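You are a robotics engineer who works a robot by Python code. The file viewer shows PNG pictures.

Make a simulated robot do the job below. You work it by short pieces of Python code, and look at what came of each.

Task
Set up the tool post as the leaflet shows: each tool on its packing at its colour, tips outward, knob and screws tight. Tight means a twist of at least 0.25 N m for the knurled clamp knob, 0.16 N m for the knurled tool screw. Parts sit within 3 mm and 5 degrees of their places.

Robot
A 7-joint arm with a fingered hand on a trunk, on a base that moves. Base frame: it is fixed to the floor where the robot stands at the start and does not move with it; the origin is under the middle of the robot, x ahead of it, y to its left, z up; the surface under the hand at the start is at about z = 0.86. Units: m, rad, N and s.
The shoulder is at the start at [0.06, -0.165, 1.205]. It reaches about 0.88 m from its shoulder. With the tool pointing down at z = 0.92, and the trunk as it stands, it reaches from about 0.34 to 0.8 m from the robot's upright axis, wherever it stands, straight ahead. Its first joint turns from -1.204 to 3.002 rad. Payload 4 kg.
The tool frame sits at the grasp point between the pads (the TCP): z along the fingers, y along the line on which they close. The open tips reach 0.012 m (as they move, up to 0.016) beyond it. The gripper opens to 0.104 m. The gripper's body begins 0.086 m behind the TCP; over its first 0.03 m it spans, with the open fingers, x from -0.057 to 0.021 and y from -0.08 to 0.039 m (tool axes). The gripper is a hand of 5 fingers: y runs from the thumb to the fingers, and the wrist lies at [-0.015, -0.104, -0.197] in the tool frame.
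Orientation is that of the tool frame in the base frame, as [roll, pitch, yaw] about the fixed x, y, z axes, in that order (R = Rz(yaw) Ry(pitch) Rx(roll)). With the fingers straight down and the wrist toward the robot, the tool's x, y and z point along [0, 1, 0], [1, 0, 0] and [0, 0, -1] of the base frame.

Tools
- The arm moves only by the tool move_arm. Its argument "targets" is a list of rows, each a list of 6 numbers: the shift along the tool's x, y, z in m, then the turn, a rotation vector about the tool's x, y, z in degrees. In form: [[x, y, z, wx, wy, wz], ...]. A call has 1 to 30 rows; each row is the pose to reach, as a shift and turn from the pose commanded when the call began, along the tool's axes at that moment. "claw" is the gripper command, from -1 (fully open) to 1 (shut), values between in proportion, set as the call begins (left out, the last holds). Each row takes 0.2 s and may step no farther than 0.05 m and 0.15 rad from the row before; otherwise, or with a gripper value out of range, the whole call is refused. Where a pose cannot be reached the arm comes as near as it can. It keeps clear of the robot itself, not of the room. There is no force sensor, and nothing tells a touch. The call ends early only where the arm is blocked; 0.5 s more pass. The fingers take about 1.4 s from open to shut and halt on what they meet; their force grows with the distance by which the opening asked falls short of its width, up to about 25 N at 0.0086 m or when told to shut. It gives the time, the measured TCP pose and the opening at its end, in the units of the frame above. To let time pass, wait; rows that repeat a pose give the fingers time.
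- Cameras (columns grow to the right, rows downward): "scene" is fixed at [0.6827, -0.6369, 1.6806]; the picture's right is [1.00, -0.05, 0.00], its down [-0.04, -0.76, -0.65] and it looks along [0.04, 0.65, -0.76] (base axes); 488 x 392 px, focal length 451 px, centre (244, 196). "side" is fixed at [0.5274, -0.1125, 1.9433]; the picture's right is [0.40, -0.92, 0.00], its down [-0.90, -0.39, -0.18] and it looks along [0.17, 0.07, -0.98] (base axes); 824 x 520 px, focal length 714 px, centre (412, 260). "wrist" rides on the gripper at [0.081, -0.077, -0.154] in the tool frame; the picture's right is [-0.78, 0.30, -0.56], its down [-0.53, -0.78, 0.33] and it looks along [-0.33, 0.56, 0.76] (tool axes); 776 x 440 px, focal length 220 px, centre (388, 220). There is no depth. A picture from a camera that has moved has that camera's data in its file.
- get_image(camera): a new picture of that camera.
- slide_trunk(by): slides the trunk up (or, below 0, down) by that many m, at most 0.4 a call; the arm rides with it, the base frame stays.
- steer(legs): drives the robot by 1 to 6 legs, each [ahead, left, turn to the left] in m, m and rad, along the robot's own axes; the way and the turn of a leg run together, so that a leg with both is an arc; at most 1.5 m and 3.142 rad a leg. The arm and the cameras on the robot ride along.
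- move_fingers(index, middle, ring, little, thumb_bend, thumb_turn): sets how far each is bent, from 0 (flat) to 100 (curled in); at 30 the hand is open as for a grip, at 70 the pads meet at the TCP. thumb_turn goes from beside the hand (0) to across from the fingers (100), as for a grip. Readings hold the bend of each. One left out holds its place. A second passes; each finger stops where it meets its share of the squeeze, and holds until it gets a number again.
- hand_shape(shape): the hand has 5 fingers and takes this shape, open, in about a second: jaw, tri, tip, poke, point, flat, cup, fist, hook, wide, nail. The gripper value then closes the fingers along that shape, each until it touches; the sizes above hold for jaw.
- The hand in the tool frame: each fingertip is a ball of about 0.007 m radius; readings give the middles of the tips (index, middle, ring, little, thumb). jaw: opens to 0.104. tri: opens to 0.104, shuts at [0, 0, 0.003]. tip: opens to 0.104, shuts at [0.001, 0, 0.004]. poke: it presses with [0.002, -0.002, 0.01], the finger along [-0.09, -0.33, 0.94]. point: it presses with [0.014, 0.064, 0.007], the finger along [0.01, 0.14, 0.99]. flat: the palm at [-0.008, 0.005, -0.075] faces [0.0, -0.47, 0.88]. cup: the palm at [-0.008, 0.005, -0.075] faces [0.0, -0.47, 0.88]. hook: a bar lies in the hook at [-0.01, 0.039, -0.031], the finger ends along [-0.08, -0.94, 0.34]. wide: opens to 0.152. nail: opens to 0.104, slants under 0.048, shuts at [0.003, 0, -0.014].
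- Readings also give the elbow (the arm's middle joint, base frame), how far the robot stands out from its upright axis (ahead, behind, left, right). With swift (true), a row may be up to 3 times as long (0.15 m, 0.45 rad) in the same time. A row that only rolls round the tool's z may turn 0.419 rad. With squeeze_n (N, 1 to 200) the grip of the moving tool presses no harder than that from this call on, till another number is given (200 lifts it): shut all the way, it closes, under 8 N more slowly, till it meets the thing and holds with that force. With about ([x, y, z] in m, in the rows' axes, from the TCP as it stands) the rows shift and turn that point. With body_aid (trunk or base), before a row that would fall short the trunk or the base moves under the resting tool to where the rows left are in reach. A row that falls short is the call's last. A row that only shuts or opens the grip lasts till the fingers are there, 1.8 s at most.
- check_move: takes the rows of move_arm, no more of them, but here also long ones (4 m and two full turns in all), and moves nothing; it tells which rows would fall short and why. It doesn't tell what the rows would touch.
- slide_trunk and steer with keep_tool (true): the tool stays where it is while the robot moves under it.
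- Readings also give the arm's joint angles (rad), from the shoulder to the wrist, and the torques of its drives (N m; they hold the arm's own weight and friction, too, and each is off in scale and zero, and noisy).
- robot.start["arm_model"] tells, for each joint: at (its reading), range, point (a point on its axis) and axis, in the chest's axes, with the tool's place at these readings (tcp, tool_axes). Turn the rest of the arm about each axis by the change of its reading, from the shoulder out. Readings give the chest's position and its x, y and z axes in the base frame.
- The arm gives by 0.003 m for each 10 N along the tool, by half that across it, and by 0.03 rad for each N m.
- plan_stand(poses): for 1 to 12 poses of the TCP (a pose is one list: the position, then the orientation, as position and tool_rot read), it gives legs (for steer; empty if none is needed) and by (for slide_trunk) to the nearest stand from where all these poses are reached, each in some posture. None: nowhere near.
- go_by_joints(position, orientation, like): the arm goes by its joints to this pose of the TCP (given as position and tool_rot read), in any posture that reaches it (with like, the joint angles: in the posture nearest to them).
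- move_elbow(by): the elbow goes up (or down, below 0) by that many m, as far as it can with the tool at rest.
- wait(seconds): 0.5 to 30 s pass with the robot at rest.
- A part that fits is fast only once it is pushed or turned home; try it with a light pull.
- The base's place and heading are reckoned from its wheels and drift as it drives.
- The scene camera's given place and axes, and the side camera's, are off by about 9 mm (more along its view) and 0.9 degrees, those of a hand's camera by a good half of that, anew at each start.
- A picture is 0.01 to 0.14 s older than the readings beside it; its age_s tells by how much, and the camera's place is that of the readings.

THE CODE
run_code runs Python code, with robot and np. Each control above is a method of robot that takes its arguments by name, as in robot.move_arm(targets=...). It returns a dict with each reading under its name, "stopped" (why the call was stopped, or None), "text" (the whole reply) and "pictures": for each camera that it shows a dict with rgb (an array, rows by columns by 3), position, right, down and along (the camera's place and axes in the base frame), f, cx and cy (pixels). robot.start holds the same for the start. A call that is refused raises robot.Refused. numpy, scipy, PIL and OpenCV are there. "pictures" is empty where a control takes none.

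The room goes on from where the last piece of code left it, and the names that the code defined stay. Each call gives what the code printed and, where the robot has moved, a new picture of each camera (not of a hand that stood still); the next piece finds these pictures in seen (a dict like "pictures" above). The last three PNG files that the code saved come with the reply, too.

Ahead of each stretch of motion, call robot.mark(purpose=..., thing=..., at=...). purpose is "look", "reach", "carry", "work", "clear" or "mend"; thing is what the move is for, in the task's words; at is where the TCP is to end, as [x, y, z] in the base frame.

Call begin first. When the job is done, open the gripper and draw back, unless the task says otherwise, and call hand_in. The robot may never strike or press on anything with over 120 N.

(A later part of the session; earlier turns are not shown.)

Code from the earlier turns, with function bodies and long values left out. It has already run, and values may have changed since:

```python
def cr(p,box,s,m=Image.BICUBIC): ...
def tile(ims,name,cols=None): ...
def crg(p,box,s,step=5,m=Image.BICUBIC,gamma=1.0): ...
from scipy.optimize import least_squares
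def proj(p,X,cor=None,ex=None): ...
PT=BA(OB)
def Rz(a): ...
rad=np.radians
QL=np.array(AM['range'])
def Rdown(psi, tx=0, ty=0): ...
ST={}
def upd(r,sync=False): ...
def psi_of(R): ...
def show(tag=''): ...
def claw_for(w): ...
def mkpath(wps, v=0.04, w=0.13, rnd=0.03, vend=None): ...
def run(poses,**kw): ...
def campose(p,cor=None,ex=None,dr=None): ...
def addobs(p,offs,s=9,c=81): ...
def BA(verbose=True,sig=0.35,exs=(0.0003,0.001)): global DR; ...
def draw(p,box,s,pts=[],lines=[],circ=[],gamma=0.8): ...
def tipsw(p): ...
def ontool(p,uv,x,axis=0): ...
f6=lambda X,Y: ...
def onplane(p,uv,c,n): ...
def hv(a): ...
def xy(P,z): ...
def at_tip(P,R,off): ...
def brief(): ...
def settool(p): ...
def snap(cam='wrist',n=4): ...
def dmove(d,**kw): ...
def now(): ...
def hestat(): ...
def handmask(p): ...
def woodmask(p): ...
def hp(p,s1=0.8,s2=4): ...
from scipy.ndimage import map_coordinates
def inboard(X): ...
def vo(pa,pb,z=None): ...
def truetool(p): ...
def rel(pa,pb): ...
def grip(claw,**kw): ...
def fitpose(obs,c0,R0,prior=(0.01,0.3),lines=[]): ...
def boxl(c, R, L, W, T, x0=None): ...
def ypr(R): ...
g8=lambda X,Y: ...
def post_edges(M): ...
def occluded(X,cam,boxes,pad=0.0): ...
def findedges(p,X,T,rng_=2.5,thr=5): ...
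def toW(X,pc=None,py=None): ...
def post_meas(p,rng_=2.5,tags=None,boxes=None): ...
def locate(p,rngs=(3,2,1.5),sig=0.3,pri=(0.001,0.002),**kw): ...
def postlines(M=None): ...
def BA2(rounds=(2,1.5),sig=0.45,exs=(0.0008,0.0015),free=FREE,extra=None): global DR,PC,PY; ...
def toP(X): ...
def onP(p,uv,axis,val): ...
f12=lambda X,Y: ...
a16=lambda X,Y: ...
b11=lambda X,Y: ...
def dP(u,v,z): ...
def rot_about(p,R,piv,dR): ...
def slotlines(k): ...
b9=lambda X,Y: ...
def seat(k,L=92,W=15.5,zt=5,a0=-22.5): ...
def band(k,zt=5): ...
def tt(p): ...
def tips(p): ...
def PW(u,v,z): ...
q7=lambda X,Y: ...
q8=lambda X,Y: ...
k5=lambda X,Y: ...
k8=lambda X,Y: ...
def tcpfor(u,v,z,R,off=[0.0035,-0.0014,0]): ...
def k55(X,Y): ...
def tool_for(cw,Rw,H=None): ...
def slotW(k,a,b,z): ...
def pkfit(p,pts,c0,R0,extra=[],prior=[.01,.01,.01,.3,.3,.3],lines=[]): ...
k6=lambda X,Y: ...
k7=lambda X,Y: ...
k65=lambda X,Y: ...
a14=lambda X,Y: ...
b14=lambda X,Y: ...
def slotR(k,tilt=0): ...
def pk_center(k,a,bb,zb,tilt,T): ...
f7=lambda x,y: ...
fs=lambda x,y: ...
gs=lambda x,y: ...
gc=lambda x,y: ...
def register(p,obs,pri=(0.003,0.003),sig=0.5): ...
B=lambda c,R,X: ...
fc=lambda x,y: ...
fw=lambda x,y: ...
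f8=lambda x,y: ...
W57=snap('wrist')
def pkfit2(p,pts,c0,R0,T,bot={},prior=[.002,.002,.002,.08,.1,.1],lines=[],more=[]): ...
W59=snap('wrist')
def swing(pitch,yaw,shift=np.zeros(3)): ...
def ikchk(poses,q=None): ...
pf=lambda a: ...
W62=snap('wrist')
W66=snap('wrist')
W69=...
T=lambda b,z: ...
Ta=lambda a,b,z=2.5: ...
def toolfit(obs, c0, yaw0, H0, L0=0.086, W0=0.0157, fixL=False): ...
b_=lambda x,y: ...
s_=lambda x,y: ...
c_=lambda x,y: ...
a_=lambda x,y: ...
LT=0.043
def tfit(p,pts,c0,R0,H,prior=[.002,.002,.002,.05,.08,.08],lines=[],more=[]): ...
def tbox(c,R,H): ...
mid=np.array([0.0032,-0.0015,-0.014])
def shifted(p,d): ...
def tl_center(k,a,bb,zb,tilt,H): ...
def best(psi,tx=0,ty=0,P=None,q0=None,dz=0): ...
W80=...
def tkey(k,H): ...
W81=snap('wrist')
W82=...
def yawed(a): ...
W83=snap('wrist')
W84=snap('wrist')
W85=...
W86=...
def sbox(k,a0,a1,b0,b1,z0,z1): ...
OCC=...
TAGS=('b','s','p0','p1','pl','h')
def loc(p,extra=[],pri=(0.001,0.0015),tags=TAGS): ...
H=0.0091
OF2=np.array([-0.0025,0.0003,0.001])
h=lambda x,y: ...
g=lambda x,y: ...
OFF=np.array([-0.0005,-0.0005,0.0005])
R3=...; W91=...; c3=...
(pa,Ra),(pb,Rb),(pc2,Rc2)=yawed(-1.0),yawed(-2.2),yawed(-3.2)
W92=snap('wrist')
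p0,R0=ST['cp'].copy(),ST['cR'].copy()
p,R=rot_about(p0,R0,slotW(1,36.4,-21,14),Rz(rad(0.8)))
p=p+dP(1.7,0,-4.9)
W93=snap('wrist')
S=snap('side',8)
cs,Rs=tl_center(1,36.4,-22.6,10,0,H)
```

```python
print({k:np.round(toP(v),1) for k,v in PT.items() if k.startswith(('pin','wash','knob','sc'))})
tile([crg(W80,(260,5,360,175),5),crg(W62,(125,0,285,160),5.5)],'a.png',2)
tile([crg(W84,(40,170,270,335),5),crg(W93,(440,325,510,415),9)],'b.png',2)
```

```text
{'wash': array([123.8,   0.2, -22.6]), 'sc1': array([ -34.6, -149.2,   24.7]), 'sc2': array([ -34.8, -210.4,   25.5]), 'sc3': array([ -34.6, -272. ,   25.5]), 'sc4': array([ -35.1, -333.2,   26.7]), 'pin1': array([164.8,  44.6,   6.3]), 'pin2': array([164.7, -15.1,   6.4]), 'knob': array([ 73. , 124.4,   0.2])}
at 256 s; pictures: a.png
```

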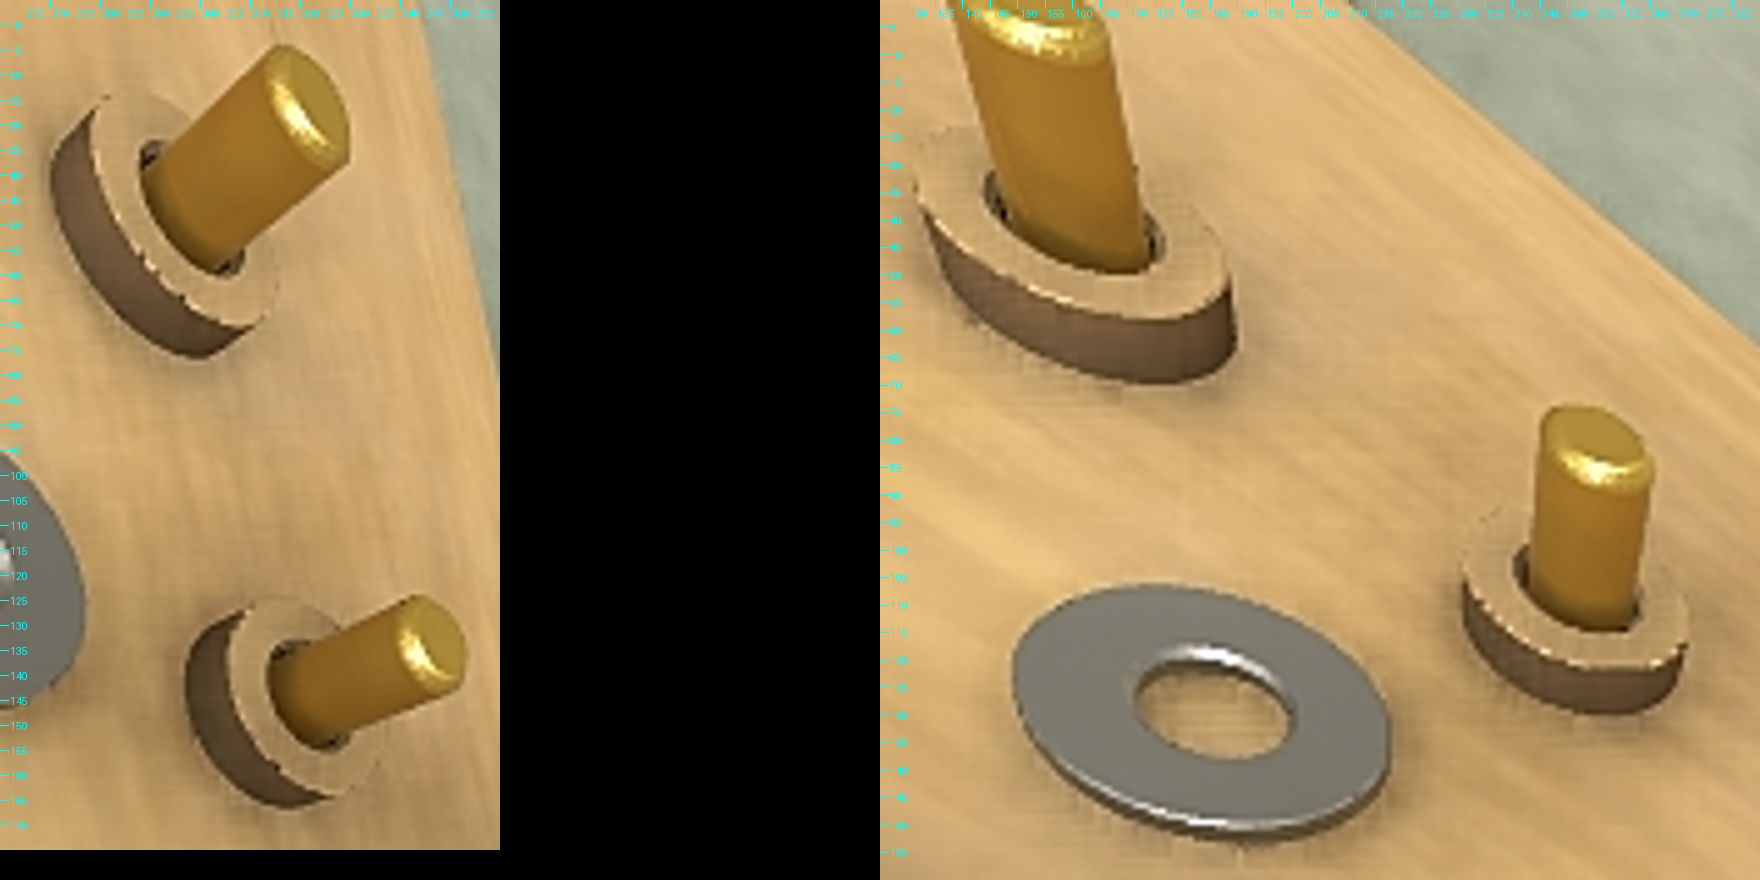

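```python
def circ(c,r,R=np.eye(3),n=48): 
    a=np.linspace(0,2*np.pi,n+1); return [c+R@[r*np.cos(t),r*np.sin(t),0] for t in a]
def sil(p,c,r,R=np.eye(3)):
    # the two tangent directions of a cylinder (axis R[:,2]) as seen from the camera
    t,_=campose(p); d=R.T@(t-c); D=np.hypot(d[0],d[1]); a0=np.arctan2(d[1],d[0]); da=np.arccos(min(1,r/D))
    return [R@np.array([np.cos(a0+s*da),np.sin(a0+s*da),0]) for s in (1,-1)],a0,da
def cyl(p,c,r,h,R=np.eye(3)):
    # c: middle of the top; h: length downward
    (e1,e2),a0,da=sil(p,c,r,R); z=R[:,2]
    arc=[c-z*h+R@[r*np.cos(t),r*np.sin(t),0] for t in np.linspace(a0-da,a0+da,20)]
    return [circ(c,r,R),[c+e1*r,c+e1*r-z*h],[c+e2*r,c+e2*r-z*h],arc]
def cyl_edges(p,c,r,h,R=np.eye(3),top='far',side=(0.1,0.9),bottom=True,ch=0.0,n=10):
    (e1,e2),a0,da=sil(p,c,r,R); z=R[:,2]; X=[];T=[]
    def arc(cc,rr,t0,t1,m):
        for t in np.linspace(t0,t1,m): X.append(cc+R@[rr*np.cos(t),rr*np.sin(t),0]); T.append(R@[-np.sin(t),np.cos(t),0])
    if top in('far','all'): arc(c-z*ch*0.3,r-ch*0.3,a0+da+0.25,a0+2*np.pi-da-0.25,n)
    if top in('near','all'): arc(c,r,a0-da+0.2,a0+da-0.2,n)
    if bottom: arc(c-z*h*1.0+z*ch*0.3,r-ch*0.3,a0-da+0.25,a0+da-0.25,n)
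    if side:
        for e in (e1,e2):
            for s in np.linspace(side[0],side[1],n//2+2): X.append(c+e*r-z*h*s); T.append(z)
    return np.array(X),np.array(T)
def edgefit(model,x0,prior,pics,rngs=(3,2,1.5),sig=0.3,verbose=True,mask=None):
    # model(p,x)->(X,T)
    x=np.array(x0,float); x0=x.copy()
    for rg in rngs:
        M=[]
        for p in pics:
            X,T=model(p,x); uv,n,ok,g=findedges(p,X,T,rg)
            if p['name']=='wrist':
                hm=handmask(p) if mask is None else mask(p)
                ok&=map_coordinates(hm,[uv[:,1],uv[:,0]],order=0)>0
            M.append((p,np.nonzero(ok)[0],uv[ok],n[ok]))
        f=lambda y:np.concatenate([((proj(p,model(p,y)[0][i])-uv)*n).sum(1)/sig/1.5 for p,i,uv,n in M]+[(y-x0)/prior])
        s=least_squares(f,x,loss='cauchy',f_scale=1.0,x_scale=np.array(prior)); x=s.x
    r=s.fun[:-len(x)]*sig*1.5; sd=np.sqrt(np.diag(np.linalg.inv(s.jac.T@s.jac)))
    if verbose: print('  n',[len(m[1]) for m in M],'med %.2f'%np.median(abs(r)),'x',np.round(x,2),'sd',np.round(sd,2))
    return x
for w in (W80,W81): w['ex']=np.zeros(6); locate(w,pri=(0.001,0.001),tags=TAGS,boxes=OCC[:3]+[sbox(k,27,46,-24,70,0.5,11.5) for k in range(4)])
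for w in (W82,W83,W84,W85,W86): w['ex']=np.zeros(6); locate(w,pri=(0.001,0.001),tags=TAGS,boxes=OCC)
pics=[W62,W66,W80,W81,W84,W57,W59,W93,W69]
PIN={}
for nm,(u,v) in (('pin1',(164.8,44.6)),('pin2',(164.7,-15.1))):
    print(nm)
    PIN[nm]=edgefit(lambda p,x:cyl_edges(p,PW(*x[:3]),x[3]/1000,0.021,bottom=False,ch=0.001),[u,v,6.3,6],[2,2,2,1],pics,rngs=(4,3,2,1.5))
    edgefit(lambda p,x:cyl_edges(p,PW(*x[:3]),x[3]/1000,x[4]/1000,top='near',side=None),[u,v,-17,12,8],[2,2,2,1,2],pics,rngs=(4,3,2,1.5))
L=lambda p:sum([cyl(p,PW(*PIN[k][:3]),PIN[k][3]/1000,0.023) for k in PIN],[])
tile([draw(W80,(260,5,360,175),5,lines=L(W80)),draw(W62,(125,0,285,160),5.5,lines=L(W62)),draw(W93,(440,325,510,415),9,lines=L(W93)),draw(W57,(0,0,180,150),5,lines=L(W57))],'a.png',2)
```

```text
locate n 29 med 0.1 ex [ 0.6 -0.5 -0.2  0.1 -0.   0. ]
  locate n 29 med 0.13 ex [-4.6 -1.7  2.9  2.4 -0.  -0.2]
  locate n 132 med 0.24 ex [ 0.6  0.6 -0.1  3.4  0.1  0. ]
  locate n 129 med 0.21 ex [0.5 1.2 0.3 2.7 0.  0.5]
  locate n 140 med 0.22 ex [ 0.7  1.7 -0.6  3.8 -0.  -0.3]
  locate n 94 med 0.31 ex [ 0.1  0.5 -0.   0.2 -0.2 -5.3]
  locate n 95 med 0.37 ex [-0.   1.   0.1  0.2 -0.3 -4.1]
pin1
  n [17, 11, 7, 15, 24, 11, 11, 0, 23] med 0.35 x [164.03  45.12   3.56   6.13] sd [0.05 0.05 0.14 0.03]
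  n [20, 20, 11, 12, 20, 16, 17, 3, 20] med 0.30 x [163.76  45.02 -15.79  13.11   9.06] sd [0.06 0.06 0.15 0.06 0.14]
pin2
  n [24, 24, 15, 7, 21, 24, 23, 24, 21] med 0.30 x [164.22 -14.86   6.97   5.9 ] sd [0.05 0.05 0.14 0.03]
  n [20, 20, 11, 8, 20, 20, 20, 20, 20] med 0.34 x [164.04 -14.75 -16.14  12.92   9.12] sd [0.08 0.07 0.23 0.09 0.19]
at 256 s; pictures: a.png
```

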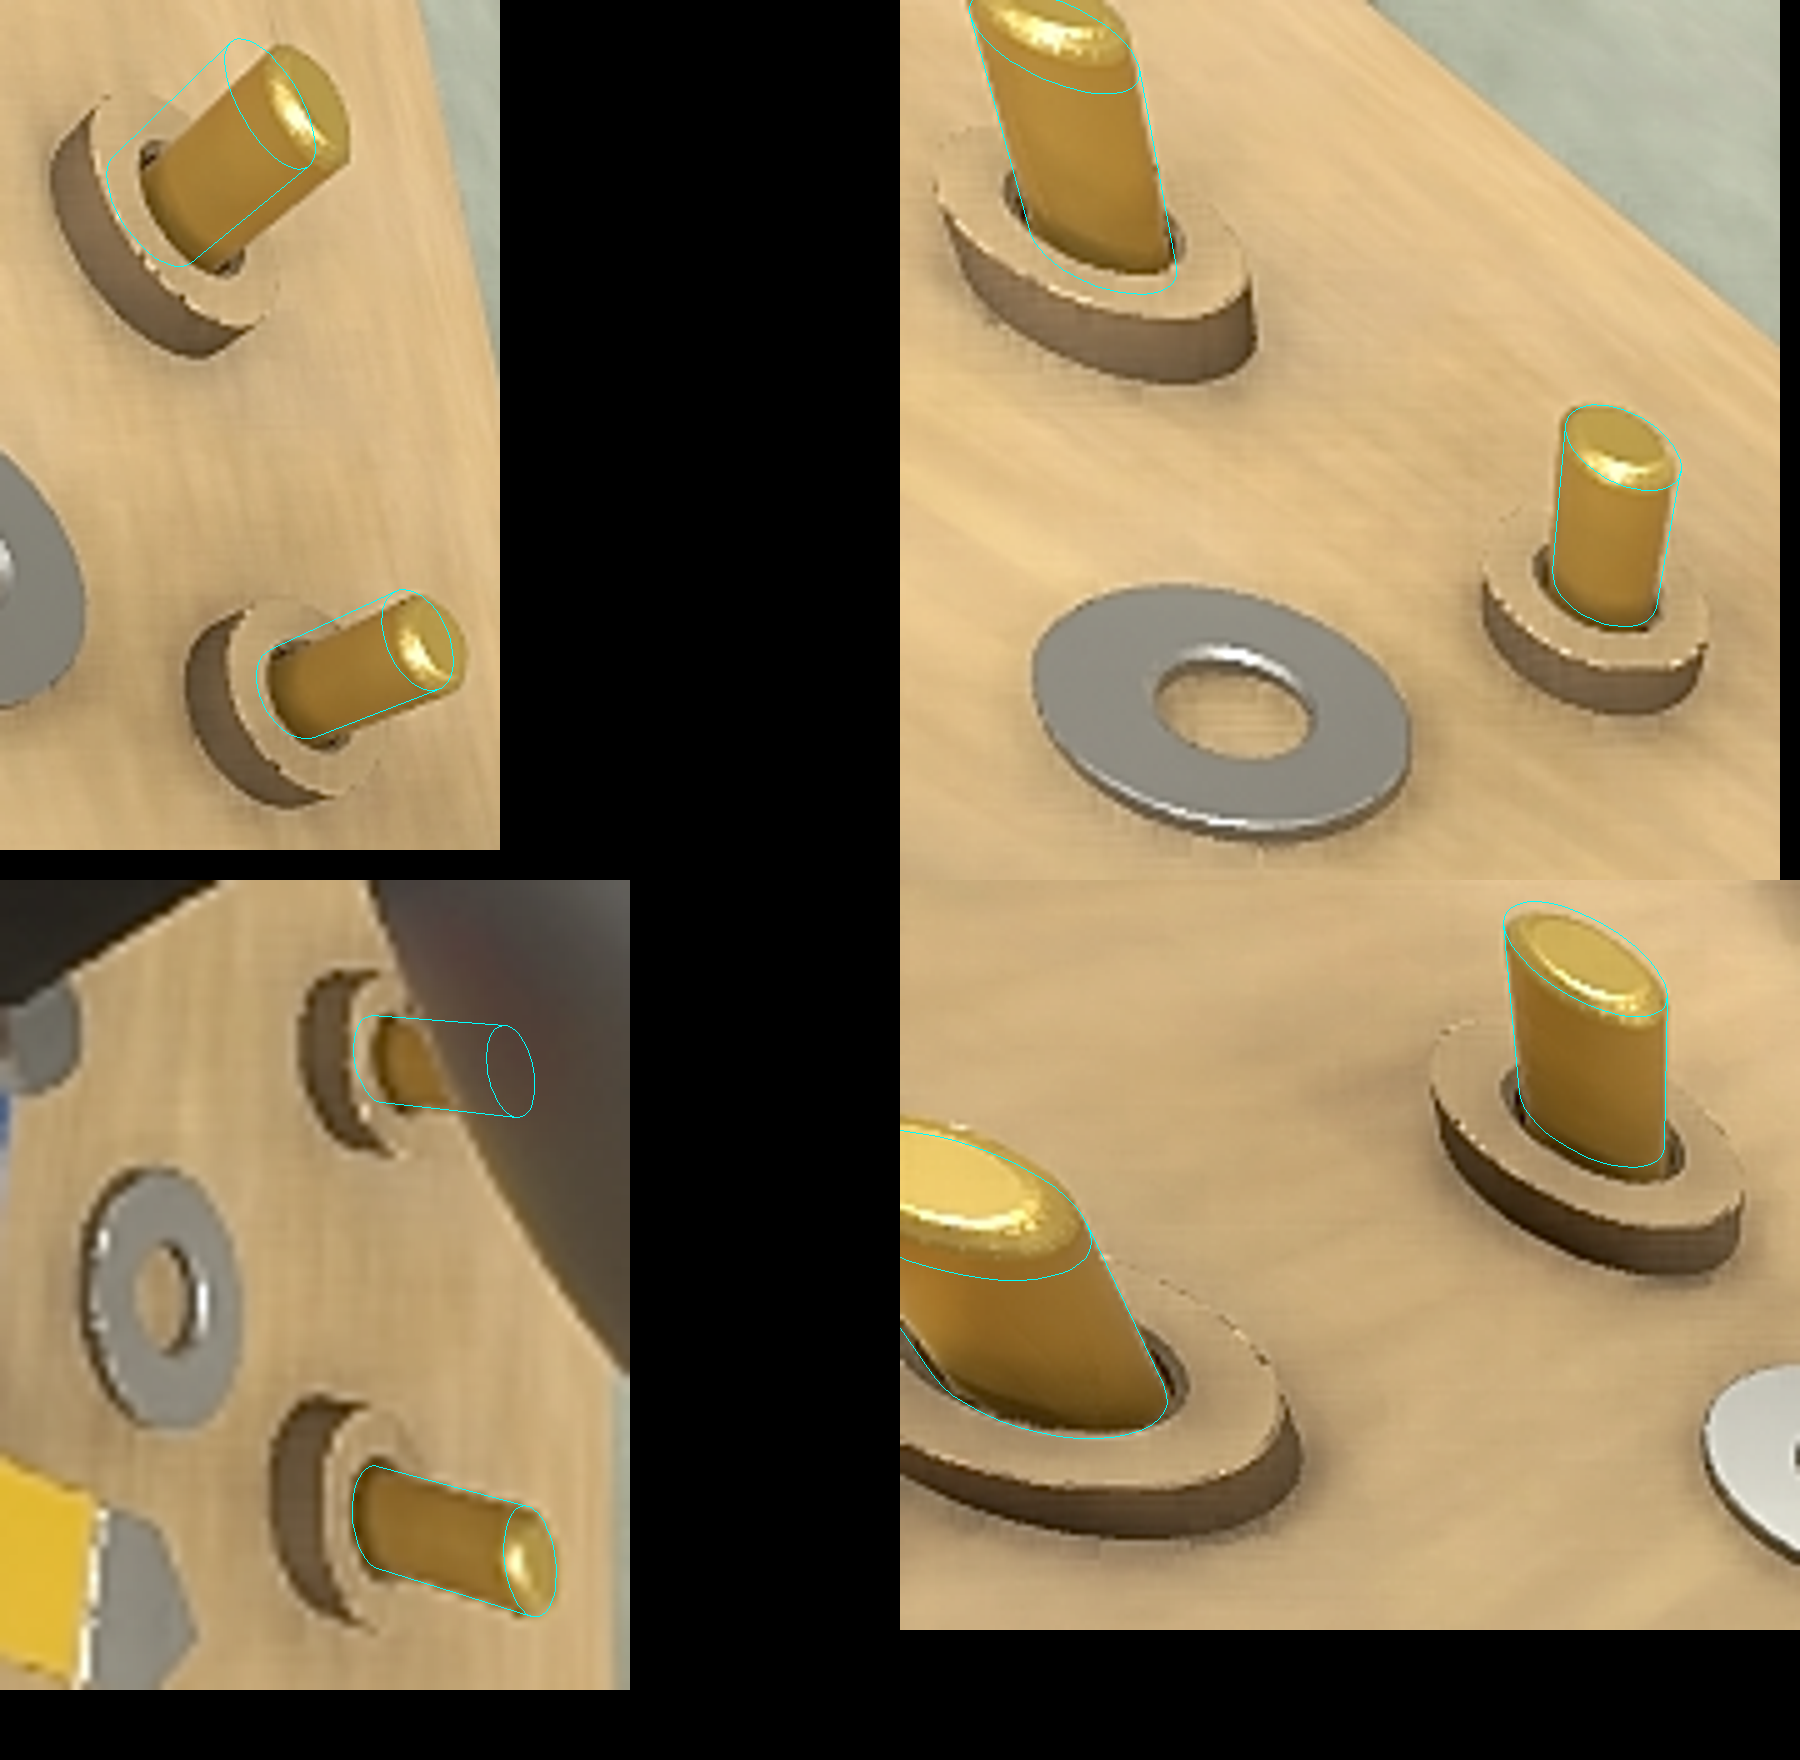

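```python
print(ST.keys()); print(ST['cp'],psi_of(ST['cR']),ST['r']['joint angles']); print(mid,OFF,OF2); print(PIN,PT)
S=snap('side'); C=snap('scene'); W94=snap('wrist')
cr(S,(0,0,824,520),2).save('s.png'); cr(C,(0,0,488,392),3).save('c.png'); cr(W94,(0,0,776,440),2).save('w.png')
```

```text
dict_keys(['r', 'p', 'R', 'cp', 'cR'])
[0.5584 0.0334 0.9482] 107.44620714084046 [1.862, 1.197, -2.094, 1.969, -1.098, 0.766, 2.337]
[ 0.0032 -0.0015 -0.014 ] [-0.0005 -0.0005  0.0005] [-0.0025  0.0003  0.001 ]
{'pin1': array([164.0303,  45.1184,   3.5607,   6.1321]), 'pin2': array([164.2157, -14.8573,   6.9741,   5.9033])} {'bBG': array([0.6778, 0.108 , 0.8837]), 'bBY': array([ 0.7208, -0.0338,  0.8842]), 'bRY': array([ 0.5801, -0.0762,  0.8855]), 'bRG': array([0.537 , 0.0655, 0.8831]), 'sBG': array([0.6659, 0.0846, 0.8982]), 'sBY': array([ 0.6978, -0.0216,  0.8991]), 'sRY': array([ 0.5922, -0.0534,  0.8981]), 'sRG': array([0.5593, 0.0523, 0.8985]), 'hBY': array([0.6497, 0.0042, 0.9224]), 'hRG': array([0.6076, 0.027 , 0.9223]), 'stud': array([0.6282, 0.016 , 0.9632]), 'wash': array([0.7469, 0.0515, 0.8755]), 'pkY': array([0.5527, 0.1441, 0.878 ]), 'pkR': array([ 0.7616, -0.1491,  0.8767]), 'pkG': array([ 0.9014, -0.2637,  0.886 ]), 'pkB': array([ 0.5975, -0.1487,  0.8813]), 'sc1': array([ 0.6386, -0.1373,  0.9228]), 'sc2': array([ 0.6562, -0.196 ,  0.9236]), 'sc3': array([ 0.6743, -0.2549,  0.9237]), 'sc4': array([ 0.6916, -0.3136,  0.9248]), 'pin1': array([0.7732, 0.1059, 0.9044]), 'pin2': array([0.7904, 0.0488, 0.9046]), 'knob': array([0.6623, 0.1557, 0.8983]), 'tp1': array([0.615 , 0.2893, 0.8916]), 'tp2': array([0.5841, 0.2177, 0.8862]), 'tp3': array([0.5121, 0.2486, 0.8904]), 'tp4': array([0.5433, 0.3202, 0.8954]), 'tpc': array([0.5639, 0.2678, 0.9046])}
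at 256 s; pictures: s.png, c.png, w.png
```

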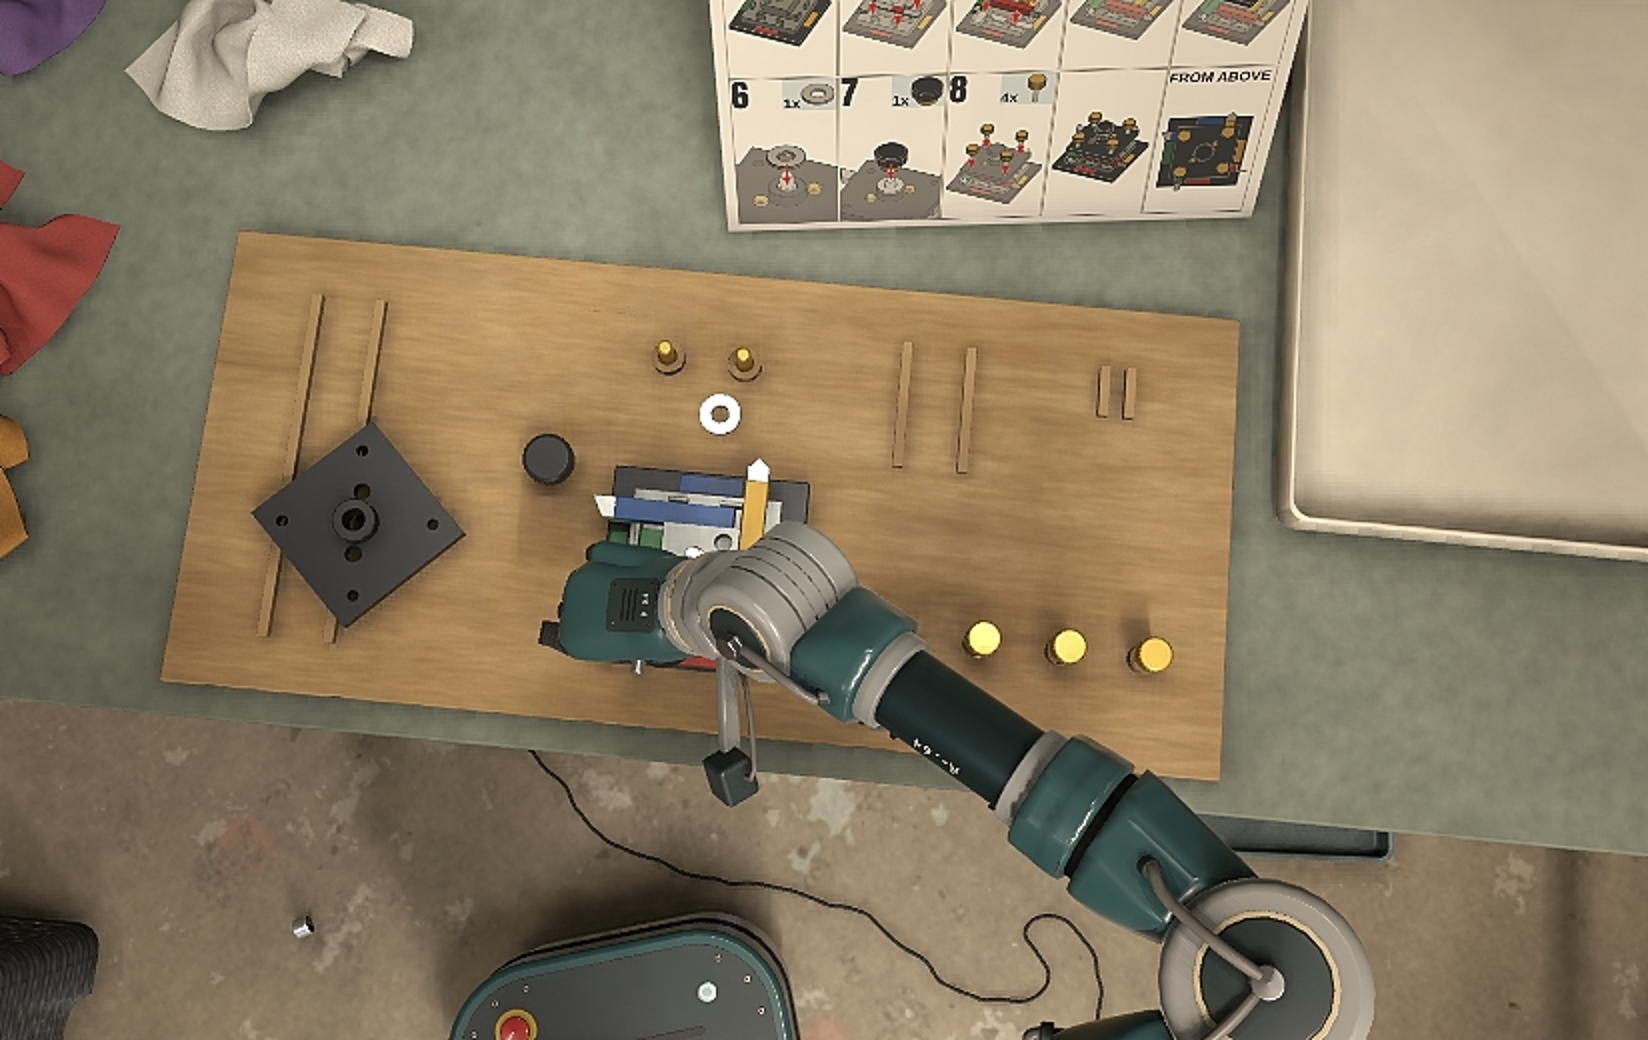

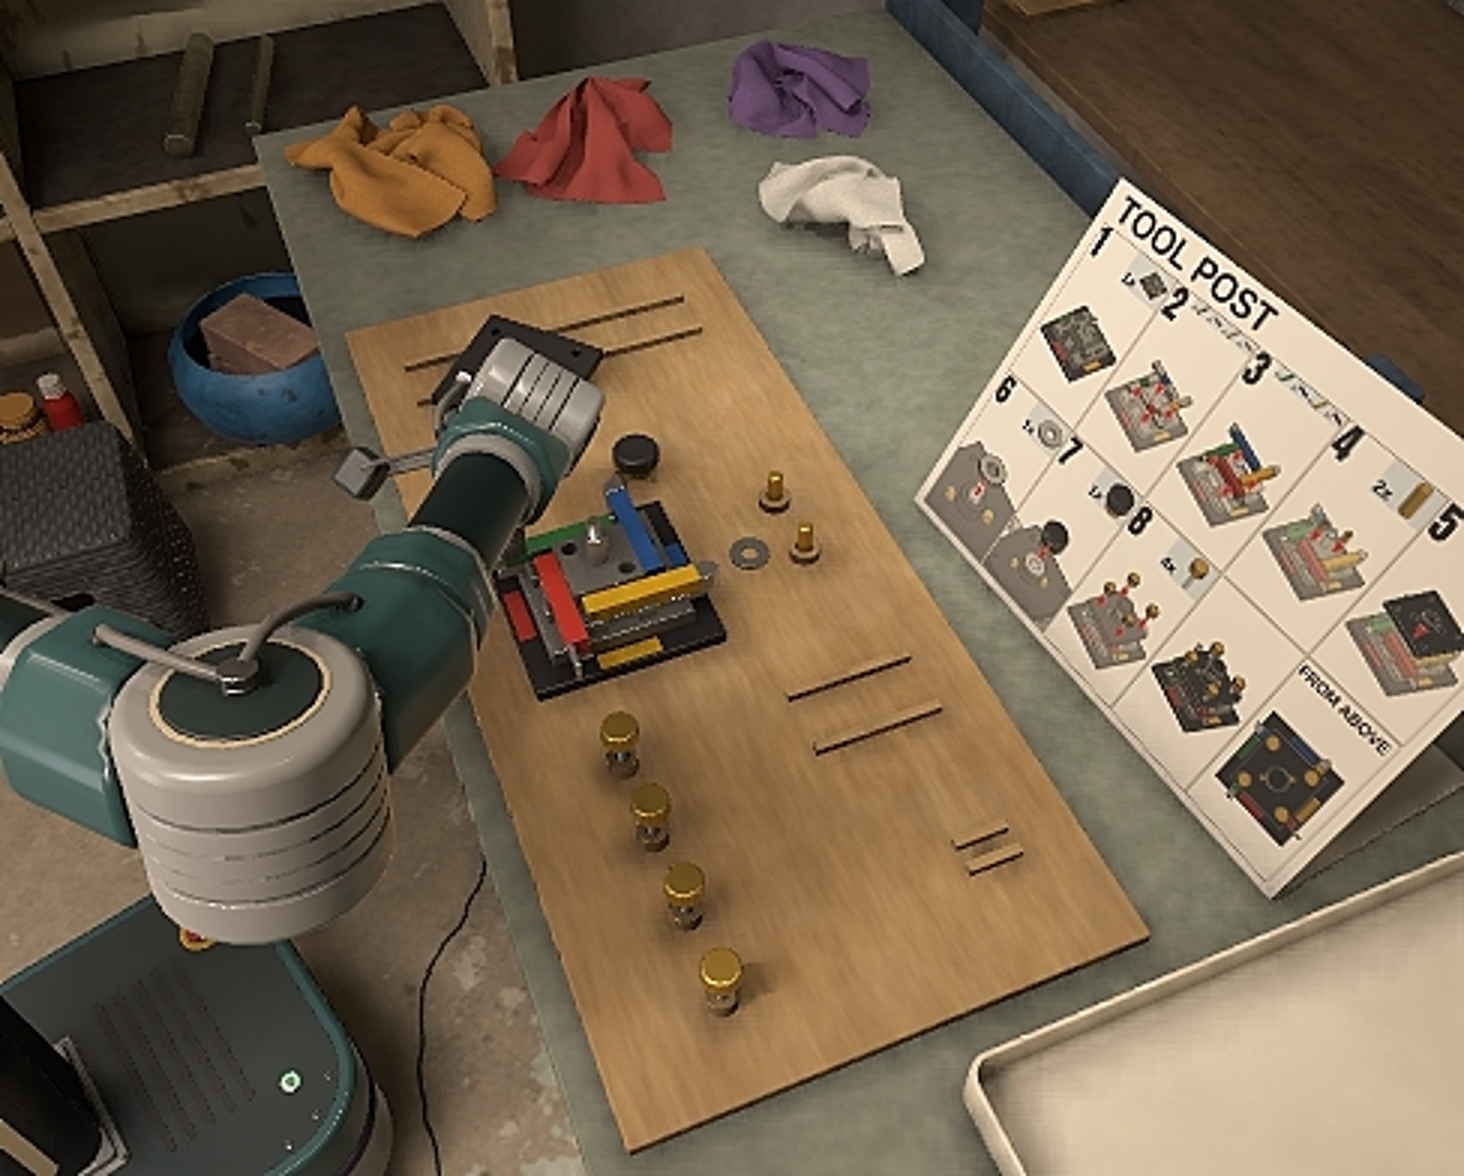

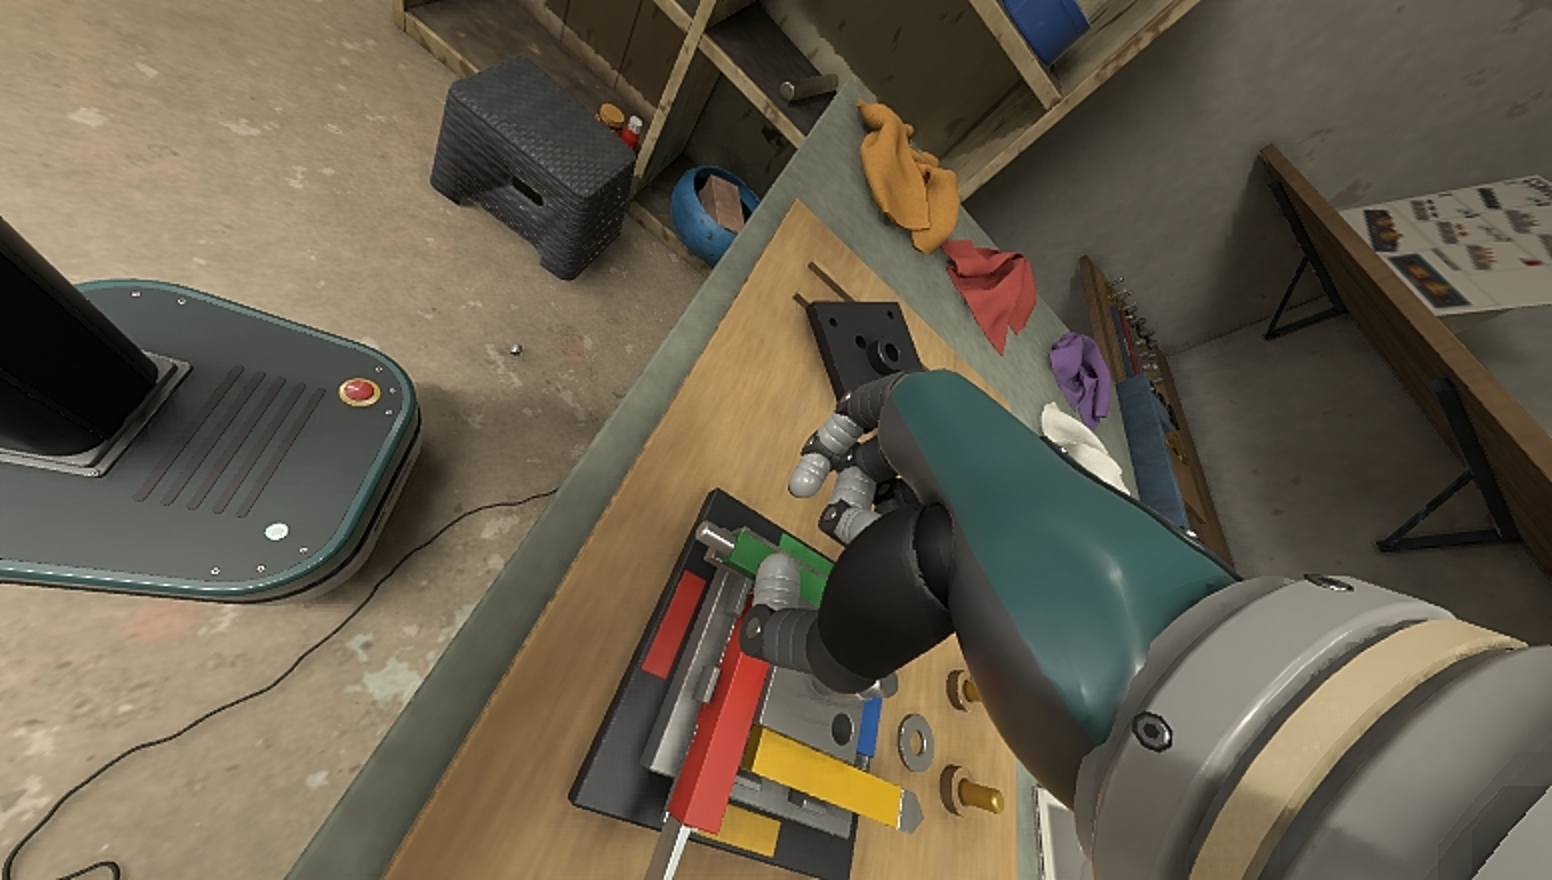

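```python
r=ST['r']; Rc=np.array(r['chest axes']).T; pc=np.array(r['chest position']); print(QL.T, pc)
midN=mid.copy(); midT=np.array([0.0,0.0,0.003]); mid=midT
q0=np.array(r['joint angles'])
for name,P in [('pin1',PW(164,45.1,-2)),('pin2',PW(164.2,-14.9,-2)),('hB',PW(-17,17,35)),('hA',PW(17,-17,35))]:
    print(name,P); q=q0.copy()
    for psi in [-250,-220,-190,-160,-130,-100,-70,-40,-10,20,35,45,55]:
        ok,m,qq=best(psi,P=P,q0=q); 
        if ok: q=qq
        print('  ',psi,ok,m,qq)
print(r['text'])
```

```text
[[-1.1519 -0.4014 -2.5656  0.0349 -2.8623 -2.0071 -3.002 ]
 [ 2.9671  2.5656  2.5656  2.5133  2.8623  2.0071  3.002 ]] [ 0.0831 -0.0721  1.2009]
pin1 [0.7723 0.1062 0.8961]
   -250 True 0.59 [ 1.41  0.58 -1.6   0.63 -0.9   1.26  1.69]
   -220 False 0.01 [ 1.42  0.26 -1.62  0.05 -0.91  1.73  1.07]
   -190 False 0.01 [ 1.44  0.2  -1.64  0.05 -1.07  1.93  0.65]
   -160 False 0.0 [ 1.46  0.13 -1.75  0.05 -1.24  2.01  0.18]
   -130 False 0.0 [ 1.46  0.05 -1.91  0.05 -1.41  2.   -0.33]
   -100 False 0.05 [ 1.44  0.01 -2.08  0.09 -1.51  1.85 -0.77]
   -70 True 0.34 [ 1.55  0.23 -2.05  0.67 -1.71  1.66 -0.89]
   -40 True 0.51 [ 1.58  0.46 -1.95  1.11 -2.    1.5  -1.11]
   -10 True 0.67 [ 1.55  0.64 -1.86  1.35 -2.2   1.27 -1.48]
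   20 True 0.67 [ 1.49  0.79 -1.76  1.43 -2.19  0.96 -2.01]
   35 True 0.65 [ 1.5   0.83 -1.78  1.4  -2.03  0.79 -2.36]
   45 True 0.37 [ 1.59  0.83 -1.93  1.36 -1.8   0.64 -2.63]
   55 False 0.0 [ 1.57  0.83 -1.9   1.31 -1.57  0.61 -3.  ]
pin2 [0.7899 0.0488 0.8961]
   -250 True 0.56 [ 1.41  0.66 -1.63  0.6  -0.85  1.31  1.59]
   -220 False 0.0 [ 1.41  0.34 -1.65  0.03 -0.89  1.78  0.99]
   -190 False 0.0 [ 1.44  0.28 -1.68  0.03 -1.07  1.96  0.56]
   -160 False 0.0 [ 1.45  0.2  -1.81  0.03 -1.23  2.01  0.08]
   -130 False 0.0 [ 1.45  0.12 -1.96  0.03 -1.39  1.99 -0.42]
   -100 False 0.2 [ 1.5   0.2  -2.11  0.33 -1.48  1.81 -0.72]
   -70 True 0.37 [ 1.58  0.4  -2.05  0.84  1.39 -1.64  2.26]
   -40 True 0.52 [ 1.57  0.61 -1.91  1.21  1.08 -1.48  1.99]
   -10 True 0.72 [ 1.44  0.8  -1.68  1.41  0.85 -1.28  1.55]
   20 True 0.99 [ 1.26  0.92 -1.41  1.46  0.89 -1.02  0.94]
   35 True 1.09 [ 1.2   0.95 -1.32  1.42  1.05 -0.91  0.55]
   45 True 1.14 [ 1.18  0.95 -1.28  1.37  1.21 -0.86  0.25]
   55 True 1.15 [ 1.17  0.94 -1.26  1.31  1.39 -0.85 -0.06]
hB [0.6073 0.0268 0.9331]
   -250 True 0.77 [ 1.39  1.17 -1.55  1.74 -1.15  1.01  2.2 ]
   -220 True 0.71 [ 1.51  1.02 -1.69  1.53 -0.94  1.3   1.65]
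   -190 True 0.48 [ 1.66  0.83 -1.93  1.37 -0.84  1.53  1.17]
   -160 True 0.32 [ 1.75  0.67 -2.1   1.31 -0.87  1.68  0.74]
   -130 True 0.26 [ 1.81  0.56 -2.2   1.38 -1.01  1.75  0.35]
   -100 True 0.27 [ 1.86  0.53 -2.23  1.54 -1.25  1.74  0.03]
   -70 True 0.31 [ 1.89  0.58 -2.21  1.75 -1.55  1.7  -0.27]
   -40 True 0.36 [ 1.87  0.71 -2.16  1.96 -1.89  1.65 -0.61]
   -10 True 0.39 [ 1.75  0.92 -2.01  2.13 -2.23  1.54 -1.09]
   20 True 0.32 [ 1.58  1.13 -1.81  2.19 -2.36  1.26 -1.67]
   35 True 0.34 [ 1.49  1.21 -1.71  2.17 -2.3   1.08 -2.  ]
   45 True 0.37 [ 1.46  1.25 -1.67  2.14 -2.21  0.96 -2.25]
   55 True 0.41 [ 1.57  1.26 -1.79  2.1  -2.06  0.83 -2.49]
hA [0.6497 0.0041 0.9331]
   -250 True 0.91 [ 1.38  1.16 -1.52  1.58 -1.08  1.09  2.06]
   -220 True 0.63 [ 1.55  1.   -1.75  1.36 -0.88  1.38  1.51]
   -190 True 0.4 [ 1.68  0.81 -1.99  1.2  -0.8   1.61  1.03]
   -160 True 0.26 [ 1.75  0.66 -2.15  1.15 -0.87  1.75  0.59]
   -130 True 0.22 [ 1.8   0.58 -2.23  1.25 -1.05  1.78  0.22]
   -100 True 0.25 [ 1.85  0.58 -2.24  1.44 -1.31  1.76 -0.1 ]
   -70 True 0.3 [ 1.87  0.65 -2.2   1.67 -1.62  1.71 -0.4 ]
   -40 True 0.37 [ 1.83  0.8  -2.12  1.89 -1.97  1.64 -0.76]
   -10 True 0.47 [ 1.7   1.01 -1.94  2.04 -2.26  1.48 -1.24]
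   20 True 0.43 [ 1.52  1.2  -1.73  2.09 -2.32  1.17 -1.83]
   35 True 0.46 [ 1.44  1.26 -1.64  2.06 -2.22  1.   -2.17]
   45 True 0.49 [ 1.51  1.29 -1.72  2.02 -2.09  0.87 -2.41]
   55 True 0.32 [ 1.7   1.29 -1.93  1.97 -1.91  0.74 -2.68]
t: 256.2
position: [0.5578, 0.0319, 0.9487]
tool_rot: [3.123, 0.004, -2.838]
width: 0.0262
shape: nail
bend: [71.0, 93.0, 95.0, 96.0, 50.0, 100.0]
fingertips: [[0.0016, 0.0212, -0.0129], [-0.0099, -0.0039, -0.0462], [-0.0248, -0.0072, -0.055], [-0.0365, -0.009, -0.0617], [0.0016, -0.0215, -0.0152]]
joint angles: [1.862, 1.197, -2.094, 1.969, -1.098, 0.766, 2.337]
joint torques: [9.21, -1.61, 8.72, -0.15, 0.81, -0.59, 0.02]
elbow: [0.5032, -0.3588, 1.2315]
joints allow a turn about the tool's z of: [0.349, -5.585]
trunk travel left (down, up): [-0.697, 0.213]
robot x, y, heading: [0.0798, -0.0718, 0.584]
stands out: [0.521, 0.24, 0.24, 0.554]
chest position: [0.0831, -0.0721, 1.2009]
chest axes: [[0.835, 0.5503, -0.0017], [-0.5503, 0.835, 0.0033], [0.0032, -0.0018, 1.0]]
at 256 s; pictures: none, as the robot has not moved
```

```python
R1=Rdown(110); 
P1=PW(164.0,45.1,-1.5)
hov=at_tip(P1+[0,0,0.028],R1,midT)-np.array([-0.002,0,0.001])
wps=[(PW(-50,42,95),ST['cR']),(PW(90,45,92),R1),(hov,R1)]
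path=mkpath(wps,v=0.045,w=0.13,rnd=0.03); print(len(path)); ikchk(path)
robot.mark(purpose='reach',thing='first pin',at=list(map(float,at_tip(P1,R1,midT))))
upd(robot.hand_shape(shape='tri')); show(); brief()
run(path,claw=claw_for(0.032)); show(); print(ST['r']['fingertips'],ST['r']['bend'])
W95=snap('wrist'); S=snap('side'); C=snap('scene')
```

```text
8
ik [(True, np.float64(0.58)), (True, np.float64(0.66)), (True, np.float64(0.75)), (True, np.float64(0.84)), (True, np.float64(0.83)), (True, np.float64(0.8)), (True, np.float64(0.75)), (True, np.float64(0.62))] (True, np.float64(0.62)) [ 1.45  0.59 -1.6   0.65 -0.91  1.29  1.73]
 t 257.1 p [0.559  0.0334 0.9489] psi 107.4 err mm [ 0.6 -0.   0.7] deg [-0.03 -0.05  0.05] w 0.0987 stop None q [1.861, 1.196, -2.093, 1.965, -1.094, 0.768, 2.334]
   tips [0.0073, 0.056, 0.0043] [0.0012, -0.0588, 0.0014] bend [32.0, 35.0, 95.0, 96.0, 31.0, 97.0] tq [10.72, -0.61, 8.0, -0.17, 0.7, -0.59, 0.03]
 t 259.3 p [0.7753 0.1064 0.9276] psi 110.0 err mm [1.  0.2 1. ] deg [-0.38  0.06  0.03] w 0.0319 stop None q [1.543, 0.606, -1.859, 0.702, -0.689, 1.213, 1.688]
[[0.009, 0.0233, 0.0046], [-0.0091, 0.0236, 0.0032], [-0.0248, -0.0072, -0.055], [-0.0365, -0.009, -0.0617], [-0.0001, -0.0238, 0.0031]] [58.0, 58.0, 95.0, 96.0, 59.0, 100.0]
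at 259 s; pictures: scene, wrist, side
```

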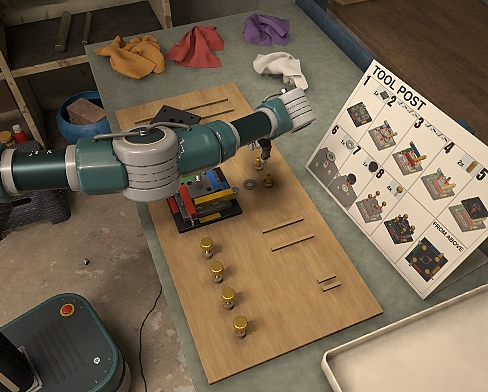

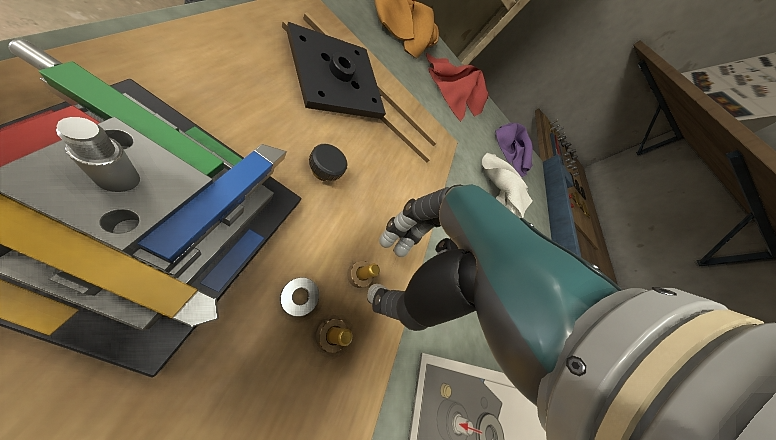

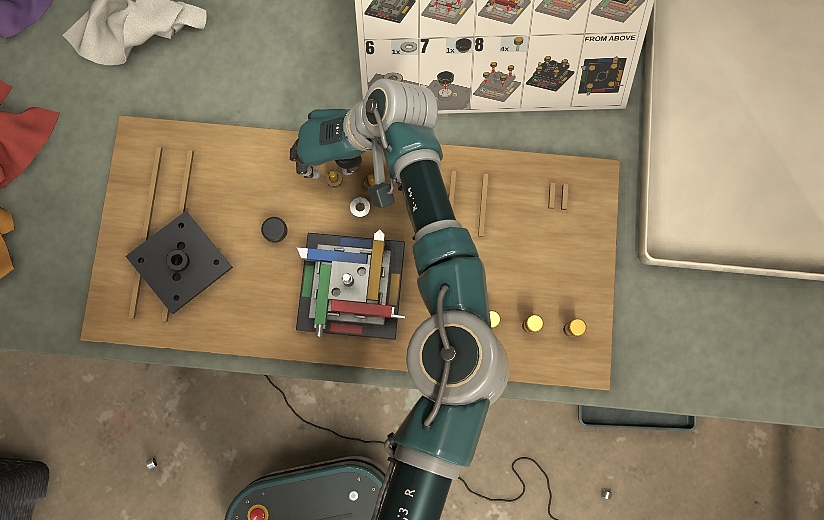

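```python
tp,tR=loc(W95)
def pinmodel(p,x):
    # x: u,v,ztop,r
    X1,T1=cyl_edges(p,PW(x[0],x[1],x[2]),x[3]/1000,(x[2]+16)/1000,top='far',bottom=False,ch=0.001,side=(0.15,0.8))
    X2,T2=cyl_edges(p,PW(x[0],x[1],-16),0.013,0.009,top='none',bottom=True,side=(0.2,0.8))
    return np.r_[X1,X2],np.r_[T1,T2]
x1=edgefit(pinmodel,[164,45.1,6.5,6],[2,2,1.5,0.3],[W95])
x2=edgefit(pinmodel,[164.2,-14.9,6.5,6],[2,2,1.5,0.3],[W95])
L=[]
for x in (x1,x2): L+=cyl(W95,PW(*x[:3]),x[3]/1000,(x[2]+16)/1000)+cyl(W95,PW(x[0],x[1],-16),0.013,0.009)
a=draw(W95,(270,200,430,370),6,lines=L,circ=[(t,0.007) for t in tips(W95)[[0,1,4]]])
L=[circ(PW(17,-17,24),0.00625),circ(PW(-17,17,24),0.00625)]
b=draw(W95,(30,90,190,260),6,lines=L)
tile([a,b],'a.png')
print(toP(tips(W95)[[0,1,4]]))
crg(S,(285,215,420,350),8).save('b.png')
```

```text
locate n 178 med 0.3 ex [ 0.2  0.2 -0.   3.  -6.2  1.1]
true [0.7738 0.1056 0.9273] psi 110.13 true-cmd mm [-0.6 -0.6  0.7] deg [-0.43  0.31 -0.13]
  n [6] med 0.06 x [164.43  44.4    6.5    6.  ] sd [0.31 0.55 1.5  0.3 ]
  n [32] med 0.24 x [164.74 -15.05   6.5    5.93] sd [0.22 0.12 1.5  0.12]
[[154.8567  66.8752  24.7878]
 [172.9182  68.1948  26.0924]
 [166.6294  20.3599  25.883 ]]
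at 259 s; pictures: a.png, b.png
```

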